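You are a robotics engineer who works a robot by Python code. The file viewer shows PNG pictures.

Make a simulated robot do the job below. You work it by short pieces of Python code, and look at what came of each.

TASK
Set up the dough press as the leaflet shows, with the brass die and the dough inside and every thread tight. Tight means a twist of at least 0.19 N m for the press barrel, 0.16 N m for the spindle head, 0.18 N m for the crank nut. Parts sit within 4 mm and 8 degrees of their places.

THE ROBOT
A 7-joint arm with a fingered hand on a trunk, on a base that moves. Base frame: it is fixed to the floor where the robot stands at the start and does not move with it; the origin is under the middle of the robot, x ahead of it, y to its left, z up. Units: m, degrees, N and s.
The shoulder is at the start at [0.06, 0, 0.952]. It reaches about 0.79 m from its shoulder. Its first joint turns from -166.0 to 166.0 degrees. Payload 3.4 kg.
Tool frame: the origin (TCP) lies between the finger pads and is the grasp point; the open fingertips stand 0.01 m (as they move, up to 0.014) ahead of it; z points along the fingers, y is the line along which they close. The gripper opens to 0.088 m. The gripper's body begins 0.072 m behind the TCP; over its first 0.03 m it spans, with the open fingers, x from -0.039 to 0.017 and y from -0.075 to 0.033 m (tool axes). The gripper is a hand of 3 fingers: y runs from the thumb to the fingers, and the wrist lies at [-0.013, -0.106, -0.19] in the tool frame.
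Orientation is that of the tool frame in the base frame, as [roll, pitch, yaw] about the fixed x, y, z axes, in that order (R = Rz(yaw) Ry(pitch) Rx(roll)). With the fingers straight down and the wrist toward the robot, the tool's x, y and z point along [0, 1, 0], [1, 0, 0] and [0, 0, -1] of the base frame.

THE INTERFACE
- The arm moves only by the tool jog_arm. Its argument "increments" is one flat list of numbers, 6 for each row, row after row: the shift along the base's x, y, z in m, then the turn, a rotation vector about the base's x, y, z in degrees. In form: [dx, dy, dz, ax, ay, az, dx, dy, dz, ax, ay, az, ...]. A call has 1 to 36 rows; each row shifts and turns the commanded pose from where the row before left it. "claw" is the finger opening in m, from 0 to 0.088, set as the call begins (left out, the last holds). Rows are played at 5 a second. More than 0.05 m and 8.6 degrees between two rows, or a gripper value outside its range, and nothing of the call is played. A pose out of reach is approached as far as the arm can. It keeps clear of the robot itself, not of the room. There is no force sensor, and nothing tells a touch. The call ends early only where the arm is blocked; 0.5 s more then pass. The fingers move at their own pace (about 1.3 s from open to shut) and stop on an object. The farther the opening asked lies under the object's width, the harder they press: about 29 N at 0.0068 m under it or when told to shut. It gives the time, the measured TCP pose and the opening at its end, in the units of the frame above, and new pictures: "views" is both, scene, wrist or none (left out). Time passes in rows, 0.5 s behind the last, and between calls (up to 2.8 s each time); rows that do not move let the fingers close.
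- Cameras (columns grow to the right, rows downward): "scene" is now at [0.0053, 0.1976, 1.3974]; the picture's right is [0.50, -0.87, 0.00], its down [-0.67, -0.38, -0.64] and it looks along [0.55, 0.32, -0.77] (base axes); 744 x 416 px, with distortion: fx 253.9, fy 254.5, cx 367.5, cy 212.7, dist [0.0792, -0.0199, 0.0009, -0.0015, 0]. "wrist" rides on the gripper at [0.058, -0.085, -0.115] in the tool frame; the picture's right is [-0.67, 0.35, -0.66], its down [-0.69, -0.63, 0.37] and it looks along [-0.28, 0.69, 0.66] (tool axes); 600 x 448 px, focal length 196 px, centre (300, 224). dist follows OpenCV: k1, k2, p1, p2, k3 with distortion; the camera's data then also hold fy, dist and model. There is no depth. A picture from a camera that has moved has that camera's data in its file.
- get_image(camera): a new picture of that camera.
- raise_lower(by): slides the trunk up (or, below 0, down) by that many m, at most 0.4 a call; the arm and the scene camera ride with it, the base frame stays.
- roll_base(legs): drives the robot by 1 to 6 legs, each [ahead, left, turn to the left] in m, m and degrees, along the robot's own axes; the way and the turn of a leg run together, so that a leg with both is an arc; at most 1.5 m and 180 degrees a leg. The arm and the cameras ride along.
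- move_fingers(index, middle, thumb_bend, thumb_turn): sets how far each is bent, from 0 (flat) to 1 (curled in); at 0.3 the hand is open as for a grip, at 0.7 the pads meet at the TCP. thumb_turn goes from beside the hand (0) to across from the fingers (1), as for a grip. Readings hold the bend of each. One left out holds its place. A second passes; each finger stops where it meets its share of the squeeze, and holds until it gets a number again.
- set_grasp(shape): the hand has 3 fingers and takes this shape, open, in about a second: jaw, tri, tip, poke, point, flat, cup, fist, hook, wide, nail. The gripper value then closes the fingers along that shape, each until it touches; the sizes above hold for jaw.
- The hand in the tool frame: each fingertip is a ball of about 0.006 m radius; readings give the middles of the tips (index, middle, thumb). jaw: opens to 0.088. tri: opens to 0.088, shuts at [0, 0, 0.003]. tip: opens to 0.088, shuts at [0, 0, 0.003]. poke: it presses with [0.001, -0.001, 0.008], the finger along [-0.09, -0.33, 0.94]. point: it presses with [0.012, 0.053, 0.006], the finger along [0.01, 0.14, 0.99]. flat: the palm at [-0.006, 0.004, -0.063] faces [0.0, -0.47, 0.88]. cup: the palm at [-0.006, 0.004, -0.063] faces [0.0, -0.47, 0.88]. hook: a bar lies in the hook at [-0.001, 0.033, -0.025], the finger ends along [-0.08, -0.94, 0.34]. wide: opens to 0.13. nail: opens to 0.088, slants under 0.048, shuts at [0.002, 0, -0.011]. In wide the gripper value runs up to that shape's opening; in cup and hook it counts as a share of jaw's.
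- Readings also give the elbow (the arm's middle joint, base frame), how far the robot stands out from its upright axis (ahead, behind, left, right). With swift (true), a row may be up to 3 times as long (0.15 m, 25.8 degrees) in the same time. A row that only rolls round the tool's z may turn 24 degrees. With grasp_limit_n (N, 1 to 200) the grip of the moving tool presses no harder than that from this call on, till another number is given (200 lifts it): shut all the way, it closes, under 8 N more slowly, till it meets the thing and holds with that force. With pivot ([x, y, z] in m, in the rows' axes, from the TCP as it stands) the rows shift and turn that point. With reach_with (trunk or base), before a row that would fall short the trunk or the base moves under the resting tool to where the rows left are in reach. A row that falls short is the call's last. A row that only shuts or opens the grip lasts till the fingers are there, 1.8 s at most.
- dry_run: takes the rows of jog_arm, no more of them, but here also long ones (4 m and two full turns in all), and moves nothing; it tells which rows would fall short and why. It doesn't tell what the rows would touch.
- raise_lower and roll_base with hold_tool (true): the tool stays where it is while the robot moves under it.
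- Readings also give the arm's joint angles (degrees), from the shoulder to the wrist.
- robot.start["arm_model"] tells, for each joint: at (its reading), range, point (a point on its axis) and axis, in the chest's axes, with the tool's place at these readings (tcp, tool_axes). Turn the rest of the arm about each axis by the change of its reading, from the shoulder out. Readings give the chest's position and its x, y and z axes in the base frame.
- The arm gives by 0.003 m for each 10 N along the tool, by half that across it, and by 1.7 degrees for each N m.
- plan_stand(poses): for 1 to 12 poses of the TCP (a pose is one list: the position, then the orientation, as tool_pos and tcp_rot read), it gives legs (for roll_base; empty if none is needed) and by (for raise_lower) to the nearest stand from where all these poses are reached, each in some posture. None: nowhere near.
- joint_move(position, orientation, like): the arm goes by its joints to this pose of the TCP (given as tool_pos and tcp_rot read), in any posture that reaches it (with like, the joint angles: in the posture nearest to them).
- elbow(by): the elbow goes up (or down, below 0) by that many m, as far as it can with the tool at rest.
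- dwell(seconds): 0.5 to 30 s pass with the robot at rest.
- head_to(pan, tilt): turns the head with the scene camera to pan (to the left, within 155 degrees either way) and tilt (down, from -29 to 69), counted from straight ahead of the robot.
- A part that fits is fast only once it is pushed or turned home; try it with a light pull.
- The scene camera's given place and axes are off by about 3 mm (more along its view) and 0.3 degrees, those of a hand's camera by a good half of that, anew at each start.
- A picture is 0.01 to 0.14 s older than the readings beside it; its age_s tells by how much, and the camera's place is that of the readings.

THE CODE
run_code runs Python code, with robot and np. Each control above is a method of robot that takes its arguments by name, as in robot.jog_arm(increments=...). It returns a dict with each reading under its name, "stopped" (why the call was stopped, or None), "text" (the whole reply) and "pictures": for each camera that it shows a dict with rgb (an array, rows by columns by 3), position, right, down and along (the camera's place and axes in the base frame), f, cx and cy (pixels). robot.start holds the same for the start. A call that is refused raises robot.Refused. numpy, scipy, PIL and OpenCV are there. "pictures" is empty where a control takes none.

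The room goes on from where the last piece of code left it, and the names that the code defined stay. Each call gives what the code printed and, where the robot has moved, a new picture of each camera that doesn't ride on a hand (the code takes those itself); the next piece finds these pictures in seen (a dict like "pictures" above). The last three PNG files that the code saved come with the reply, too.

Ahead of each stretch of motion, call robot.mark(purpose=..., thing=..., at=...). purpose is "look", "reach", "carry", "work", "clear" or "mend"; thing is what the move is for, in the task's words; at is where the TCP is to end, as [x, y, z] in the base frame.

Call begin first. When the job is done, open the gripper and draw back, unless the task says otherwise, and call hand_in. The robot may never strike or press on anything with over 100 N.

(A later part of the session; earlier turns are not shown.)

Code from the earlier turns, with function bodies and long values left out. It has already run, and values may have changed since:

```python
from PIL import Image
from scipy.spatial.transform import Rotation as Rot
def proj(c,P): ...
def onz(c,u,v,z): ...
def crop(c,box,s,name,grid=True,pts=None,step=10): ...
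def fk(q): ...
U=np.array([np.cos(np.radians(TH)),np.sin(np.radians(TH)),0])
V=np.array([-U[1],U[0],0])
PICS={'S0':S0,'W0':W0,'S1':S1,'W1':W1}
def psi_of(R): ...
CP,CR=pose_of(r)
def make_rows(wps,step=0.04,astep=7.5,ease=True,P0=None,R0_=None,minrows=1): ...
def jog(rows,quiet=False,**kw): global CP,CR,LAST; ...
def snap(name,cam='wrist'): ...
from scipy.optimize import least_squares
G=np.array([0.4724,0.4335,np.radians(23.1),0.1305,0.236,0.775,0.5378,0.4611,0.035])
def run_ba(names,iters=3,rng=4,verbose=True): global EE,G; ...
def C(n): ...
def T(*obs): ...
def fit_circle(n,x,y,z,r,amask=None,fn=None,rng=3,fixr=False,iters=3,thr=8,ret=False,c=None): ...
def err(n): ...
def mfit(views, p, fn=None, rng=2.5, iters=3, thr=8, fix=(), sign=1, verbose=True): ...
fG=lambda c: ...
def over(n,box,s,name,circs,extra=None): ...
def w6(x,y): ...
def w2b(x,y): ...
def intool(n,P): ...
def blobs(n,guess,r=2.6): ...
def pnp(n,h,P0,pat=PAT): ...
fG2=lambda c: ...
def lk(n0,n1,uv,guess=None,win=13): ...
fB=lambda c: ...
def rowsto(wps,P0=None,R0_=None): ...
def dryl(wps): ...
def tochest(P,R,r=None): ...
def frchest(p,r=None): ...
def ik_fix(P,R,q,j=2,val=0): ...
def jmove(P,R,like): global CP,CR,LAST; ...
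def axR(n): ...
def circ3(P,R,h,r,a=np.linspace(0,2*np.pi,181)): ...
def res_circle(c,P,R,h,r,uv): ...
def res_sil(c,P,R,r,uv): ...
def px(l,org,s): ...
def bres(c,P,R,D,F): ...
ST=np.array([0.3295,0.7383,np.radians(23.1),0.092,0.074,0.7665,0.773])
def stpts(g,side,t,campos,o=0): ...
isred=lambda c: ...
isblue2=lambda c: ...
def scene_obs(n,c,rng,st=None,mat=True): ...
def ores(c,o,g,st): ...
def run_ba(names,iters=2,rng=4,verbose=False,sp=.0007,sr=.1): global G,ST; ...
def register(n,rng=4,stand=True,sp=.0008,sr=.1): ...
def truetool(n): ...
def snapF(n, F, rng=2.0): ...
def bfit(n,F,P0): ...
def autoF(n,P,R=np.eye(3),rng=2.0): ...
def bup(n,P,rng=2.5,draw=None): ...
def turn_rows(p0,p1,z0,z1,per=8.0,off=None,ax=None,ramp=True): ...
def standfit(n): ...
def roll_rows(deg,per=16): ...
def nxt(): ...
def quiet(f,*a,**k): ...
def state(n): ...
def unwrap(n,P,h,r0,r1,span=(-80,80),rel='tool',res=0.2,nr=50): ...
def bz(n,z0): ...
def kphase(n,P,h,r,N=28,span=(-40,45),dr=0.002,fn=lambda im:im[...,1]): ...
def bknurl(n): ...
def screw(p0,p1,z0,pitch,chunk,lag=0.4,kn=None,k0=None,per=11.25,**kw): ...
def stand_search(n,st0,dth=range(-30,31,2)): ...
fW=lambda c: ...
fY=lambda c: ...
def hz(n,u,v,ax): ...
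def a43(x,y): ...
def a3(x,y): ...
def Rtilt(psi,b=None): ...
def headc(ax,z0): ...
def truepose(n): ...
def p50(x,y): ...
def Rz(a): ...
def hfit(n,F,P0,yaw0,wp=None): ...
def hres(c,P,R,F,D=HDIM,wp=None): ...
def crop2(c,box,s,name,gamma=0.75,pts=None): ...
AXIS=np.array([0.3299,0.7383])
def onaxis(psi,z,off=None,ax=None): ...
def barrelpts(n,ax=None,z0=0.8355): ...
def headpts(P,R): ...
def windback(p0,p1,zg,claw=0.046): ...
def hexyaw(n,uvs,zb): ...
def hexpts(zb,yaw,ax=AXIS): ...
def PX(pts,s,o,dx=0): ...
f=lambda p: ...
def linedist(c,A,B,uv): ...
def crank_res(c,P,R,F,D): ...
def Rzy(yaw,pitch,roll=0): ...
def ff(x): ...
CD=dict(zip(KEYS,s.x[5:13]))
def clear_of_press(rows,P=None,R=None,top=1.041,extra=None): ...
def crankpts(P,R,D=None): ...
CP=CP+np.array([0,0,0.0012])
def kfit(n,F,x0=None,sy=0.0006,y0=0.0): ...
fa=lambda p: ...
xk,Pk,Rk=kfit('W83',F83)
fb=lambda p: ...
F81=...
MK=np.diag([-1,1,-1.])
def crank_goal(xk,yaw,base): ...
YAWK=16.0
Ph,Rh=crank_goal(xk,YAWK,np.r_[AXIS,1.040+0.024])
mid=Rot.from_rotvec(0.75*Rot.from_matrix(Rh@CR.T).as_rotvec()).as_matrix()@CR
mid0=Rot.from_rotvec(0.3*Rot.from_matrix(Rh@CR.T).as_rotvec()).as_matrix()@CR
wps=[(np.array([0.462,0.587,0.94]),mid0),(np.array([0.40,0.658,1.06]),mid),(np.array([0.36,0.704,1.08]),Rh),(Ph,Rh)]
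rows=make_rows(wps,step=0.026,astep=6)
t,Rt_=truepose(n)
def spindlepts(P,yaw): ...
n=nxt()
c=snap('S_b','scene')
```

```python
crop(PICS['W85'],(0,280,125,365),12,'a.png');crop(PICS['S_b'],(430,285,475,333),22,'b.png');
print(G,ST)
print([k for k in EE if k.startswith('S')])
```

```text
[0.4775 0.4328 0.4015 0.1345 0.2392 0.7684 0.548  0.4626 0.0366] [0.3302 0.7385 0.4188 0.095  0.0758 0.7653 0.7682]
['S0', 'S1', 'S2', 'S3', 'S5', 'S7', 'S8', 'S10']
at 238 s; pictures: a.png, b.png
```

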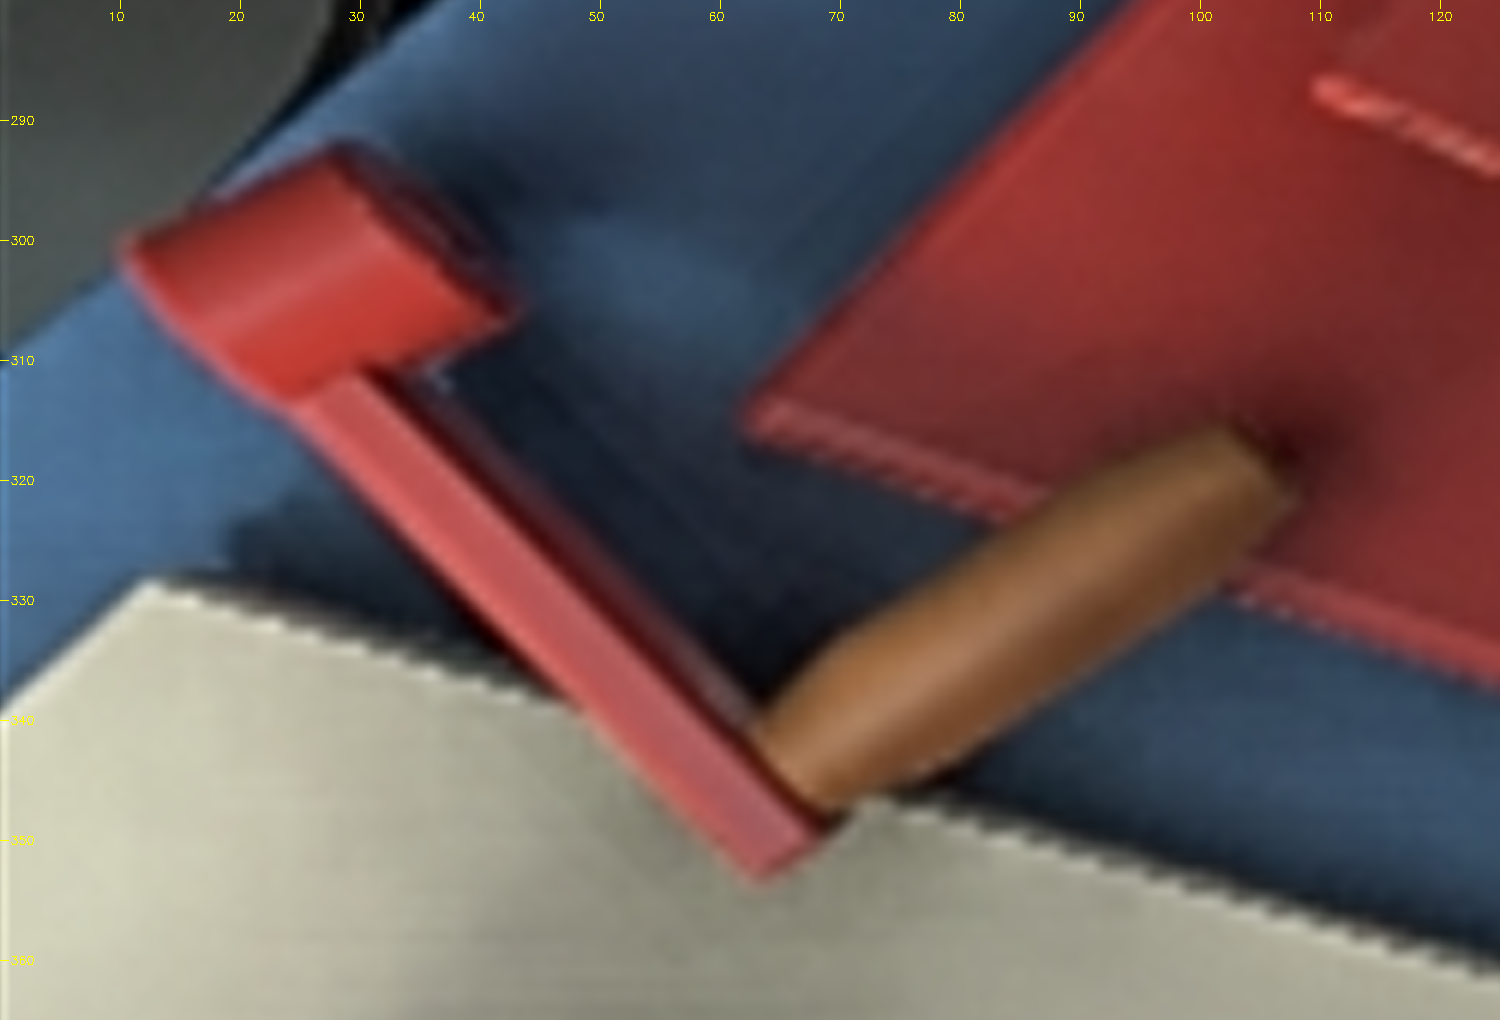

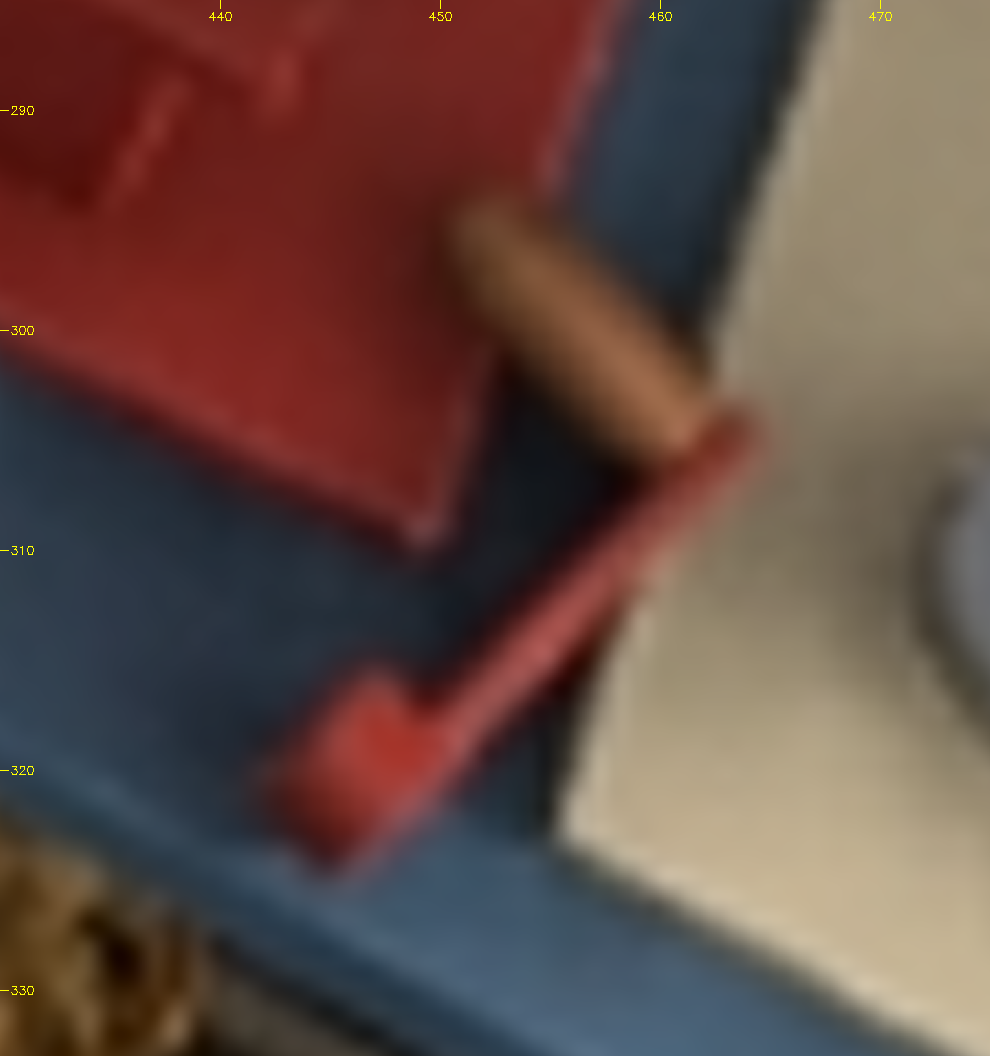

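```python
register('W85');register('S_b')
f1=lambda p:PX(p,12,(0,280));f2=lambda p:PX(p,22,(430,285))
def kpose(x): return x[:3],Rzy(x[3],x[4],x[5])
sg=1
w_=CD['w'];e_=CD['e']
M1=np.array([[e_,sg*w_,0.0003],[e_,sg*w_,0.0052],[CD['L'],0,CD['H']],[0,0,CD['h']],[0,0,0]]);U1=f1([(765,882),(828,838),(1262,462),(432,230),(207,330)])
M2=np.array([[e_,sg*w_,0.0028],[CD['L'],0,CD['H']],[0,0,CD['h']],[0,0,0]]);U2=f2([(748,422),(478,222),(320,735),(390,810)])
def f(x):
    P,R=kpose(x)
    o=[((proj(C('W85'),P+M1@R.T)-U1)/np.array([.5,.5,1,1,1])[:,None]).ravel(),((proj(C('S_b'),P+M2@R.T)-U2)/0.7).ravel()]
    o.append(linedist(C('W85'),P+R@[0.012,w_,0.0003],P+R@[0.07,w_,0.0003],f1([(300,432),(520,655)]))/.4)
    o.append(linedist(C('W85'),P+R@[0.012,w_,0.0052],P+R@[0.07,w_,0.0052],f1([(362,372),(600,605)]))/.4)
    return np.concatenate(o)
best=None
for roll in (90,-90):
    s=least_squares(f,np.r_[0.25,0.6,0.78,10,0,roll],x_scale=[1e-3]*3+[1]*3,loss='soft_l1');print(s.x,s.cost)
    if best is None or s.cost<best.cost: best=s
KX=best.x;PF,RF=kpose(KX);print(RF,best.fun.round(1))
HPROF=[(0.0053,0.0062),(0.013,0.0082),(0.0355,0.0092),(0.0452,0.0062)]
def crankall(P,R):
    L=[crankpts(P,R)]+[circ3(P+R@[CD['L'],0,0],R,h,r)[::8] for h,r in HPROF]
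    L+=[P+np.linspace([0.011,s_*CD['w'],0.0003],[CD['e'],s_*CD['w'],0.0003],20)@R.T for s_ in (1,-1)]
    return np.vstack(L)
crop(PICS['W85'],(0,280,125,365),12,'a.png',pts=proj(C('W85'),crankall(PF,RF)));crop(PICS['S_b'],(430,285,475,333),22,'b.png',pts=proj(C('S_b'),crankall(PF,RF)));
uvw=lambda P:np.array([P[:2]@U[:2],P[:2]@V[:2],P[2]])
for nm,p_ in dict(hub0=[0,0,0],hub1=[0,0,CD['h']],end=[e_,0,0.003],htop=[CD['L'],0,CD['H']]).items(): print(nm,PF+RF@p_,uvw(PF+RF@p_))
print('table edge',[uvw(onz(C('W85'),*f1([p_])[0],0.7653)) for p_ in [(0,345),(440,0)]],'stand corner',uvw(onz(C('W85'),*f1([(745,425)])[0],0.7682)),'mat corner',uvw(onz(C('W85'),*f1([(148,585)])[0],0.7684)),'star',uvw(np.array([0.336,0.574,0.78])),'axis',uvw(np.r_[AXIS,0]))
```

```text
reg W85 [ 0.25  1.87 -0.52] [-0.07 -0.01 -0.03] [(0, 10, -0.19, 0.12), (5, 11, 0.02, 0.11), (6, 35, -0.05, 0.38), (7, 20, 0.18, 0.11), (8, 30, 0.1, 0.13)]
reg S_b [0.74 0.26 0.84] [0.01 0.   0.01] [(0, 70, 0.01, 0.08), (5, 16, 0.08, 0.17), (6, 35, -0.04, 0.24), (2, 12, 0.05, 0.09), (7, 35, -0.17, 0.17), (3, 35, -0.04, 0.18), (8, 24, -0.08, 0.2), (4, 40, 0.04, 0.16)]
[  0.2449   0.6122   0.7783   2.4775  -9.111  260.7887] 7.4576839486954345
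[  0.2449   0.6122   0.7783   2.4775  -9.1116 -99.2117] 7.4576839499618615
[[ 0.9865  0.1631 -0.0173]
 [ 0.0427 -0.1532  0.9873]
 [ 0.1583 -0.9747 -0.1581]] [-0.8 -0.8 -0.4 -1.   0.6  0.6 -0.2  1.2  1.2  1.1  0.5  0.6 -0.6 -0.8  1.  -0.8  2.  -0.4  0.5  1.8 -0.8 -0.8]
hub0 [0.2449 0.6122 0.7783] [0.4671 0.4655 0.7783]
hub1 [0.2446 0.6255 0.7762] [0.4721 0.4777 0.7762]
end [0.3147 0.6182 0.7891] [0.5336 0.4433 0.7891]
htop [0.309  0.6597 0.7816] [0.5448 0.4837 0.7816]
table edge [array([0.4538, 0.4601, 0.7653]), array([0.4548, 0.4971, 0.7653])] stand corner [0.5034 0.4724 0.7682] mat corner [0.4772 0.4469 0.7684] star [0.5356 0.3943 0.78  ] axis [0.595  0.5476 0.    ]
at 238 s; pictures: a.png, b.png
```

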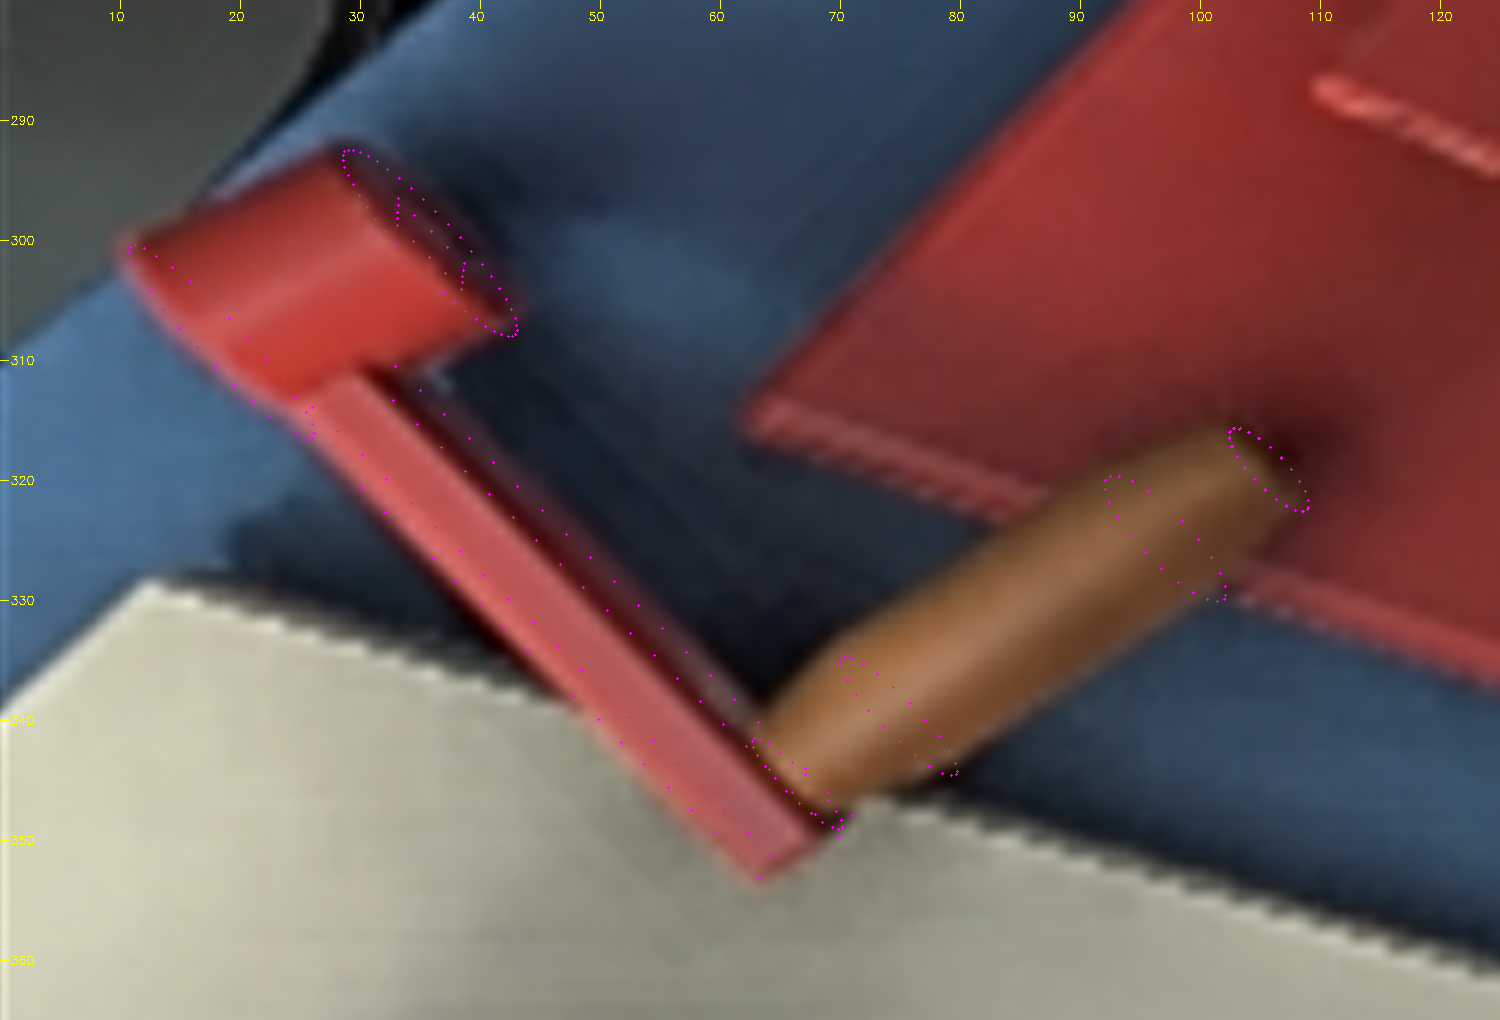

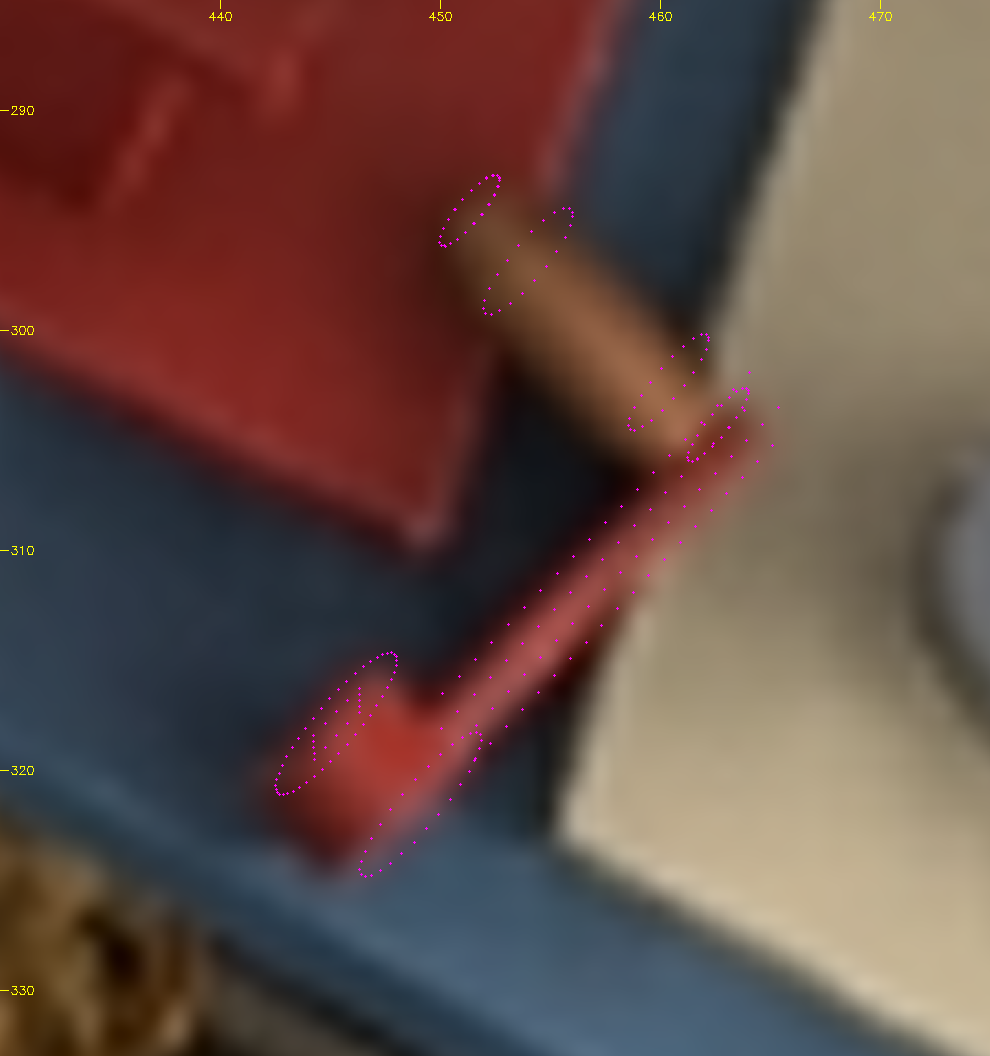

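```python
sg=-1
M1=np.array([[e_,sg*w_,0.0003],[e_,sg*w_,0.0052],[CD['L'],0,CD['H']],[0,0,CD['h']],[0,0,0]])
M2=np.array([[e_,sg*w_,0.0028],[CD['L'],0,CD['H']],[0,0,CD['h']],[0,0,0]])
def f(x):
    P,R=kpose(x)
    o=[((proj(C('W85'),P+M1@R.T)-U1)/np.array([.5,.5,1,1,1])[:,None]).ravel(),((proj(C('S_b'),P+M2@R.T)-U2)/0.7).ravel()]
    o.append(linedist(C('W85'),P+R@[0.012,sg*w_,0.0003],P+R@[0.07,sg*w_,0.0003],f1([(300,432),(520,655)]))/.4)
    o.append(linedist(C('W85'),P+R@[0.012,sg*w_,0.0052],P+R@[0.07,sg*w_,0.0052],f1([(362,372),(600,605)]))/.4)
    low=min(circ3(P,R,0,CD['r'])[:,2].min(),circ3(P,R,CD['h'],CD['r'])[:,2].min())
    o.append([(low-0.7655)/0.0007])
    return np.concatenate(o)
s=least_squares(f,np.r_[0.25,0.6,0.78,10,0,-90],x_scale=[1e-3]*3+[1]*3,loss='soft_l1');print(s.x,s.cost)
KX=s.x;PF,RF=kpose(KX);print(RF,s.fun.round(1))
crop(PICS['W85'],(0,280,125,365),12,'a.png',pts=proj(C('W85'),crankall(PF,RF)));crop(PICS['S_b'],(430,285,475,333),22,'b.png',pts=proj(C('S_b'),crankall(PF,RF)));
for nm,p_ in dict(hub0=[0,0,0],hub1=[0,0,CD['h']],end=[e_,0,0.003],htop=[CD['L'],0,CD['H']]).items(): print(nm,PF+RF@p_,uvw(PF+RF@p_))
```

```text
[  0.245    0.612    0.7773   2.0139  -0.0708 -87.9064] 7.123180363517651
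[[ 0.9994 -0.     -0.0352]
 [ 0.0351  0.0366  0.9987]
 [ 0.0012 -0.9993  0.0365]] [-0.8 -0.7 -0.3 -0.9  0.3  0.9 -0.4  1.1  1.2  1.4  0.7  0.4 -0.7 -0.3  1.2 -1.   2.  -0.2  0.4  1.6 -0.4 -0.6  0. ]
hub0 [0.245  0.612  0.7773] [0.4671 0.4652 0.7773]
hub1 [0.2446 0.6254 0.7778] [0.472  0.4777 0.7778]
end [0.3158 0.6175 0.7775] [0.5343 0.4422 0.7775]
htop [0.3092 0.6595 0.7791] [0.5449 0.4834 0.7791]
at 238 s; pictures: a.png, b.png
```

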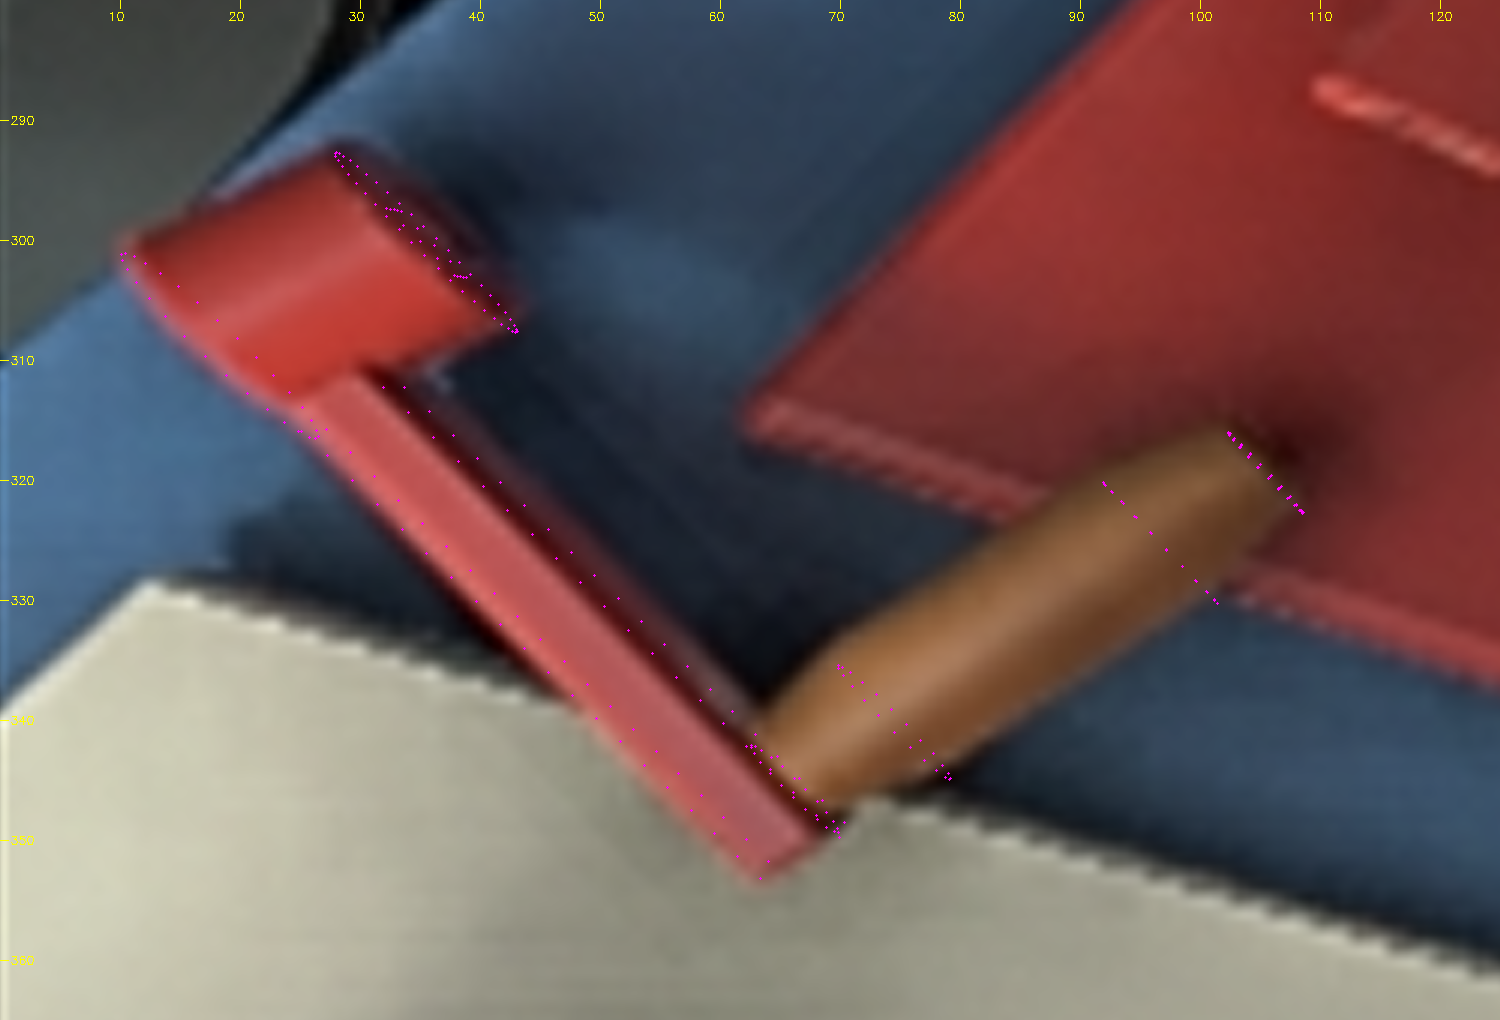

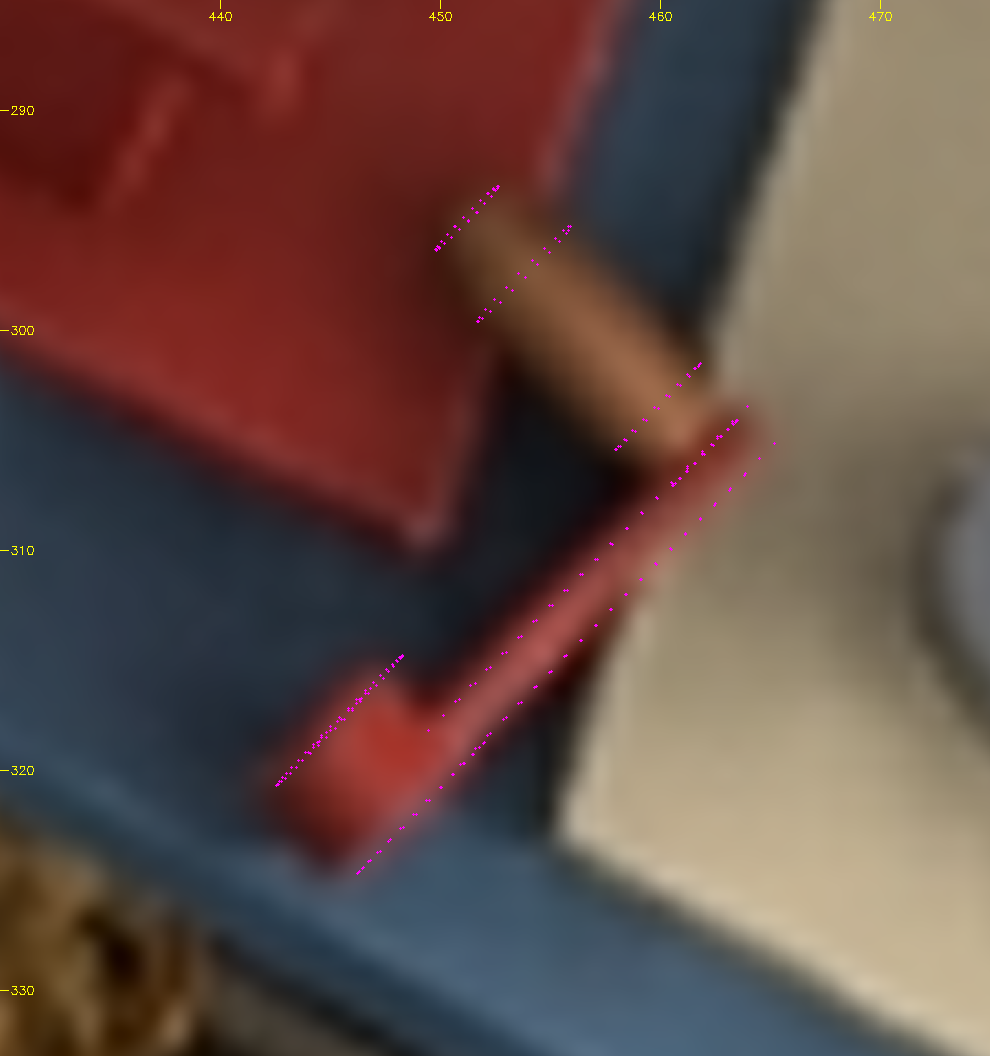

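```python
# crank in tool: cx=-x, cy=+z, cz=+y
MIN=np.array([[-1,0,0],[0,0,1],[0,1,0]],float)   # columns cx,cy,cz in tool axes
GX=0.032
grip_c=np.array([GX,0,0.0028]) # crank-frame point that lies at tool (0,0,0.003)
def hand_for(P,R,Rin=MIN,pin=None):
    Rh=R@Rin.T
    if pin is None: pin=np.array([0,0,0.003])-MIN@grip_c
    return P-Rh@pin,Rh
Pg,Rg=hand_for(PF,RF);print(Pg,psi_of(Rg),Rg)
for yaw in (16,-74,196):
    Pp,Rp=hand_for(np.r_[AXIS,1.0147],Rz(yaw));print('yaw',yaw,Pp,'wrist',Pp+Rp@[-0.013,-0.106,-0.19])
    Rm=Rot.from_rotvec(0.5*Rot.from_matrix(Rp@Rg.T).as_rotvec()).as_matrix()@Rg
    dryl([(np.array([0.29,0.62,1.03]),Rg),(Pg+[0,0,0.06],Rg),(Pg,Rg),(Pg+[0,0,0.1],Rg),(np.array([0.33,0.62,1.0]),Rm),(Pp+[0,0,0.05],Rp),(Pp,Rp)])
    e=Rot.from_matrix(Rp).as_euler('xyz',degrees=True)
    print(robot.plan_stand(poses=[[float(v) for v in np.r_[Pp+[0,0,dz],e]] for dz in (0,0.05)])['text'])
print(robot.start['arm_model'])
print('bridge corner',onz(C('S_b'),443,289,0.833),onz(C('S_b'),421,279,0.833))
```

```text
[0.2769 0.6158 0.7805] 92.01652807487143 [[-0.9994 -0.0352 -0.    ]
 [-0.0351  0.9987  0.0366]
 [-0.0012  0.0365 -0.9993]]
yaw 16 [0.3615 0.7442 1.0175] wrist [0.4264 0.5652 0.9115]
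every row is in reach
legs: []
by: 0.0
yaw -74 [0.3358 0.7067 1.0175] wrist [0.1568 0.6418 0.9115]
would fall short: row 5, 6, 7 (row 5: joint 4 at its end (1 is at the shoulder); short by 0.089 m and 38.0 degrees; another posture of the arm reaches the last pose; with reach_with the robot looks for a place from which the rows are in reach)
legs: []
by: 0.0
yaw 196 [0.2983 0.7324 1.0175] wrist [0.2334 0.9114 0.9115]
would fall short: row 5, 6, 7 (row 5: joint 4 at its end (1 is at the shoulder); short by 0.109 m and 71.0 degrees; the last pose is in reach with the trunk moved by -0.1 m; with reach_with the robot looks for a place from which the rows are in reach)
legs: [[0.0, 0.15, 0.0]]
by: -0.1
{'at': [-92.58, -1.36, 3.9, 84.72, -37.18, 99.19, 91.16], 'range': [[-164.0, 164.0], [-84.0, 118.0], [-147.0, 147.0], [2.0, 147.0], [-164.0, 164.0], [-115.0, 115.0], [-172.0, 172.0]], 'point': [[0.0607, -0.0008, -0.1532], [0.0609, -0.001, 0.0003], [0.061, -0.0029, 0.0784], [0.0575, 0.0266, 0.2614], [0.0468, 0.1207, 0.3071], [0.0232, 0.3292, 0.3317], [0.0652, 0.3292, 0.2757]], 'axis': [[-0.0009, 0.001, -1.0], [-0.999, -0.0449, 0.0009], [0.002, -0.0248, 0.9997], [-0.9936, -0.1128, -0.0008], [-0.1121, 0.9868, 0.1167], [-0.7991, -0.0197, -0.6009], [0.601, 0.0008, -0.7993]], 'slides': [False, False, False, False, False, False, False], 'tcp': [0.1289, 0.342, 0.1418], 'tool_axes': [[-0.0001, 1.0, 0.001], [1.0, 0.0001, -0.0011], [-0.0011, 0.001, -1.0]]}
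bridge corner [0.2759 0.6783 0.833 ] [0.2468 0.7375 0.833 ]
at 238 s; pictures: scene
```

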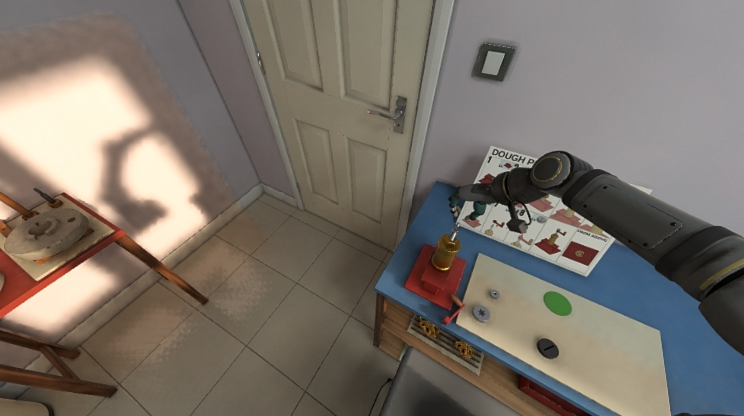

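```python
CP=CP+np.array([-0.0003,0.0012,0.002])
RF0=Rzy(KX[3],0,-88.5);Pg,Rg=hand_for(PF,RF0)
mid=Rot.from_rotvec(0.5*Rot.from_matrix(Rg@CR.T).as_rotvec()).as_matrix()@CR
wps=[(np.array([0.305,0.675,1.07]),mid),(np.array([0.283,0.622,0.99]),Rg),(Pg+[0,-0.001,0.11],Rg),(Pg+[0,0,0.04],Rg)]
rows=make_rows(wps,step=0.03,astep=6);print(len(rows),clear_of_press(rows))
robot.mark(purpose="mend",thing="crank",at=[float(x) for x in Pg])
jog(rows)
n=nxt();snap(n);register(n);t,Rt_=truepose(n);print(t-CP)
uv=proj(C(n),np.array([PF+RF@[0.032,0,0.02]]))[0]
crop(PICS[n],(uv[0]-75,uv[1]-65,uv[0]+75,uv[1]+65),8,'w.png',pts=proj(C(n),crankall(PF,RF)))
Image.fromarray(PICS[n]['rgb']).resize((1200,896),Image.BICUBIC).save('w2.png')
```

```text
13 [(28, 1), (24, 1), (33, 1), (39, 1), (44, 4), (59, 4), (61, 1), (51, 4), (50, 4), (53, 4), (52, 4), (52, 4), (52, 4)]
t 241.3 pos [0.2767 0.6127 0.8185] psi 92.3 rot [178.5, -0.1, -177.7] w 0.017 stop None 
   err mm [-0.2 -3.2 -1.9] rot err [-0.    0.1   0.29] q [57.9, 54.2, 53.6, 134.3, -22.4, 5.8, -66.5] 
   tips [[0.0052, 0.0138, 0.0045], [-0.0099, 0.0139, 0.0033], [-0.0001, -0.0149, 0.0018]] bend [0.62, 0.63, 0.61, 1.0]
W86 rest pose [0.2767 0.6132 0.8179] psi 92.04 err mm [-0.2 -2.7 -2.5] rot err [-0.14 -0.1   0.02]
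reg W86 [ 0.79 -0.81  0.95] [ 0.03 -0.01 -0.11] [(0, 19, 0.11, 0.13), (5, 6, -0.52, 0.23), (6, 35, -0.01, 0.25), (2, 27, 0.16, 0.14), (7, 10, 0.0, 0.08), (8, 10, 0.44, 0.37)]
[-0.     -0.0012 -0.0022]
at 241 s; pictures: scene, w.png, w2.png
```

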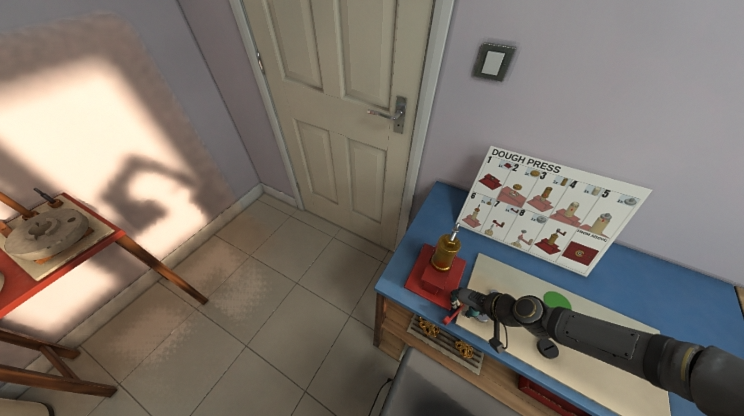

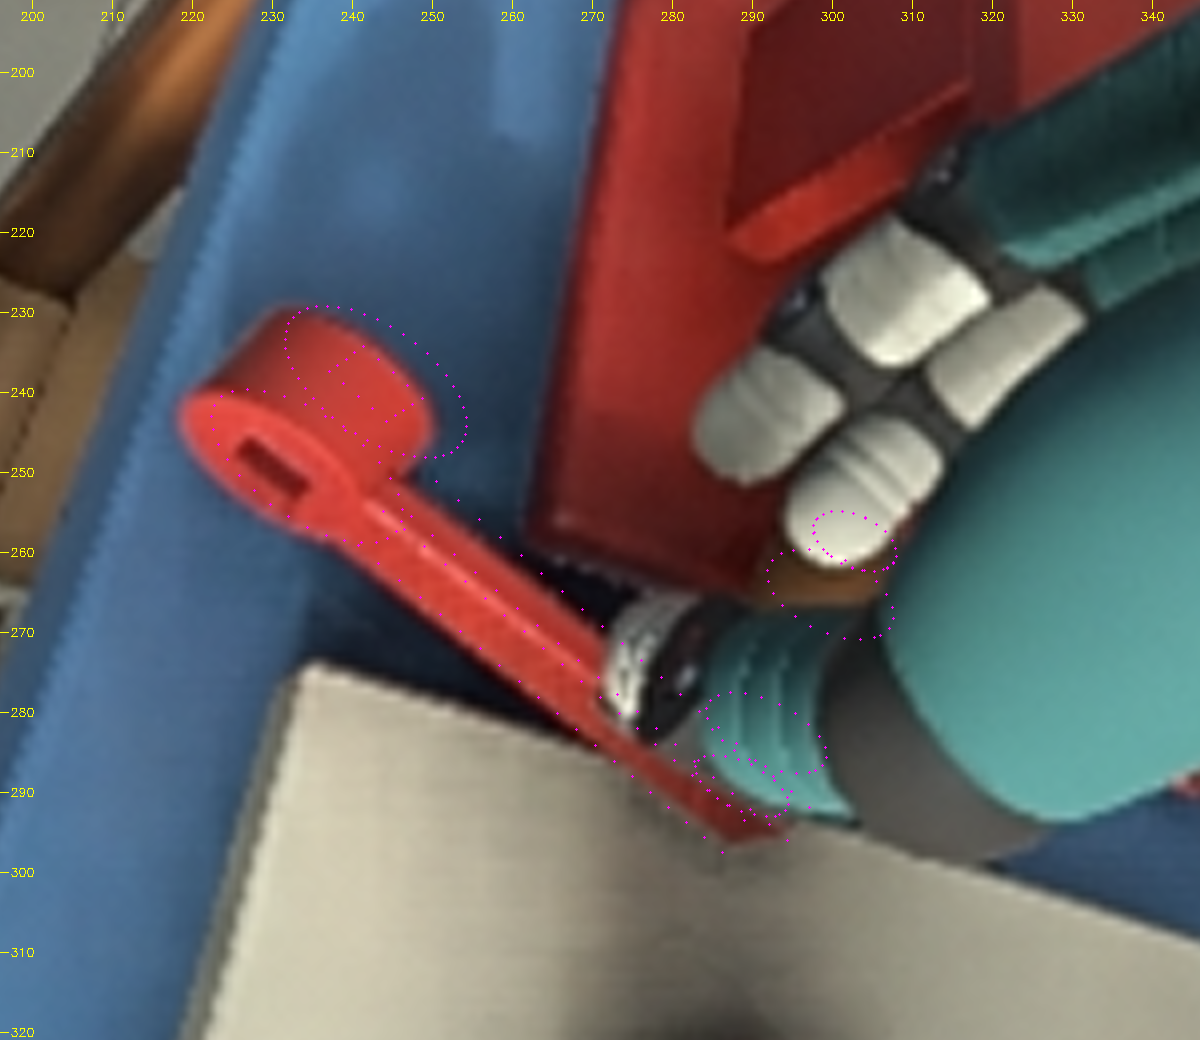

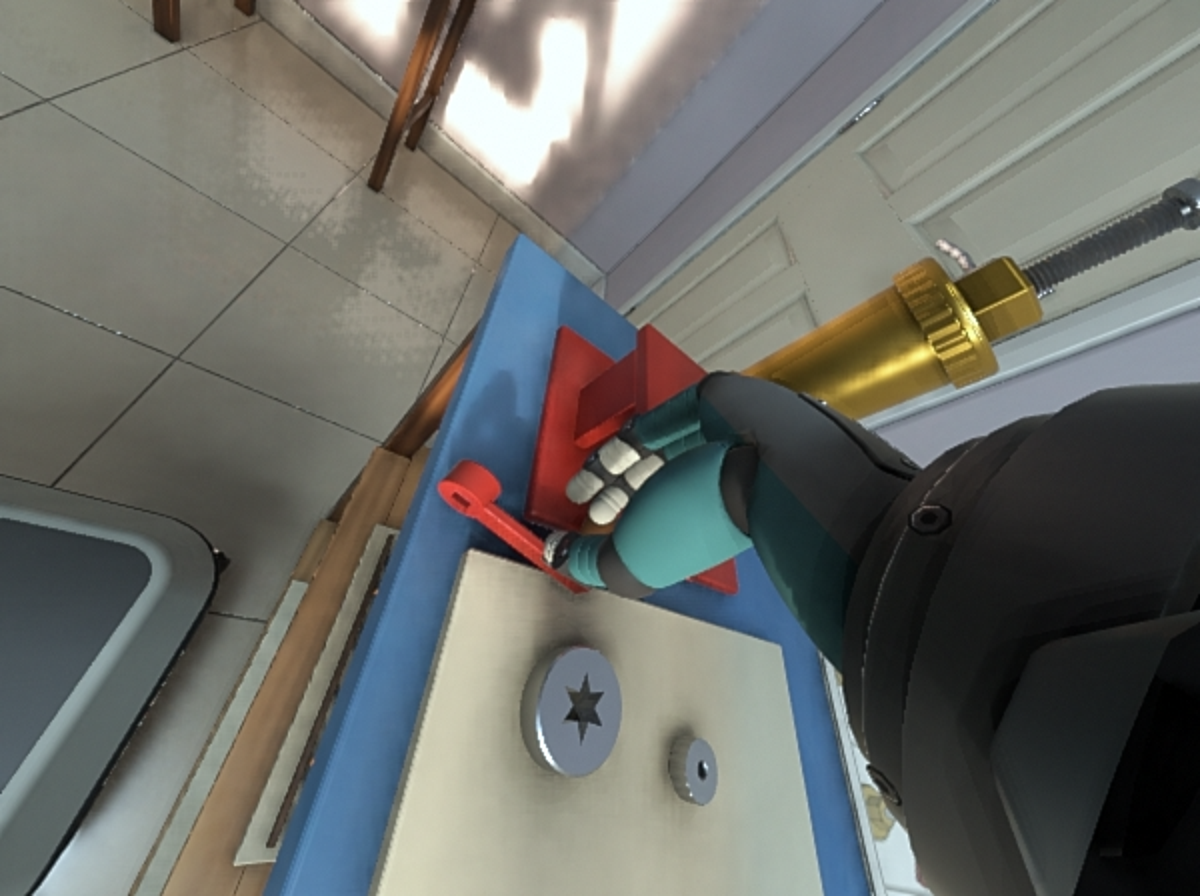

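```python
snap('S_c','scene');register('S_c')
a=crop(PICS['S_b'],(430,290,475,333),16,None,pts=proj(C('S_b'),crankall(PF,RF))[::2]);b=crop(PICS['S_c'],(430,290,475,333),16,None,pts=proj(C('S_c'),crankall(PF,RF))[::2])
Image.fromarray(np.hstack([a,b])).save('s.png')
crop(PICS['W86'],(212,222,302,302),16,'a.png');
```

```text
reg S_c [0.45 0.21 0.5 ] [ 0.01  0.   -0.  ] [(0, 70, -0.0, 0.07), (5, 16, 0.14, 0.2), (1, 12, -0.02, 0.1), (6, 35, 0.02, 0.26), (2, 11, 0.02, 0.11), (7, 35, -0.13, 0.17), (3, 9, -0.06, 0.13), (8, 19, -0.04, 0.2), (4, 22, 0.0, 0.16)]
at 241 s; pictures: s.png, a.png
```

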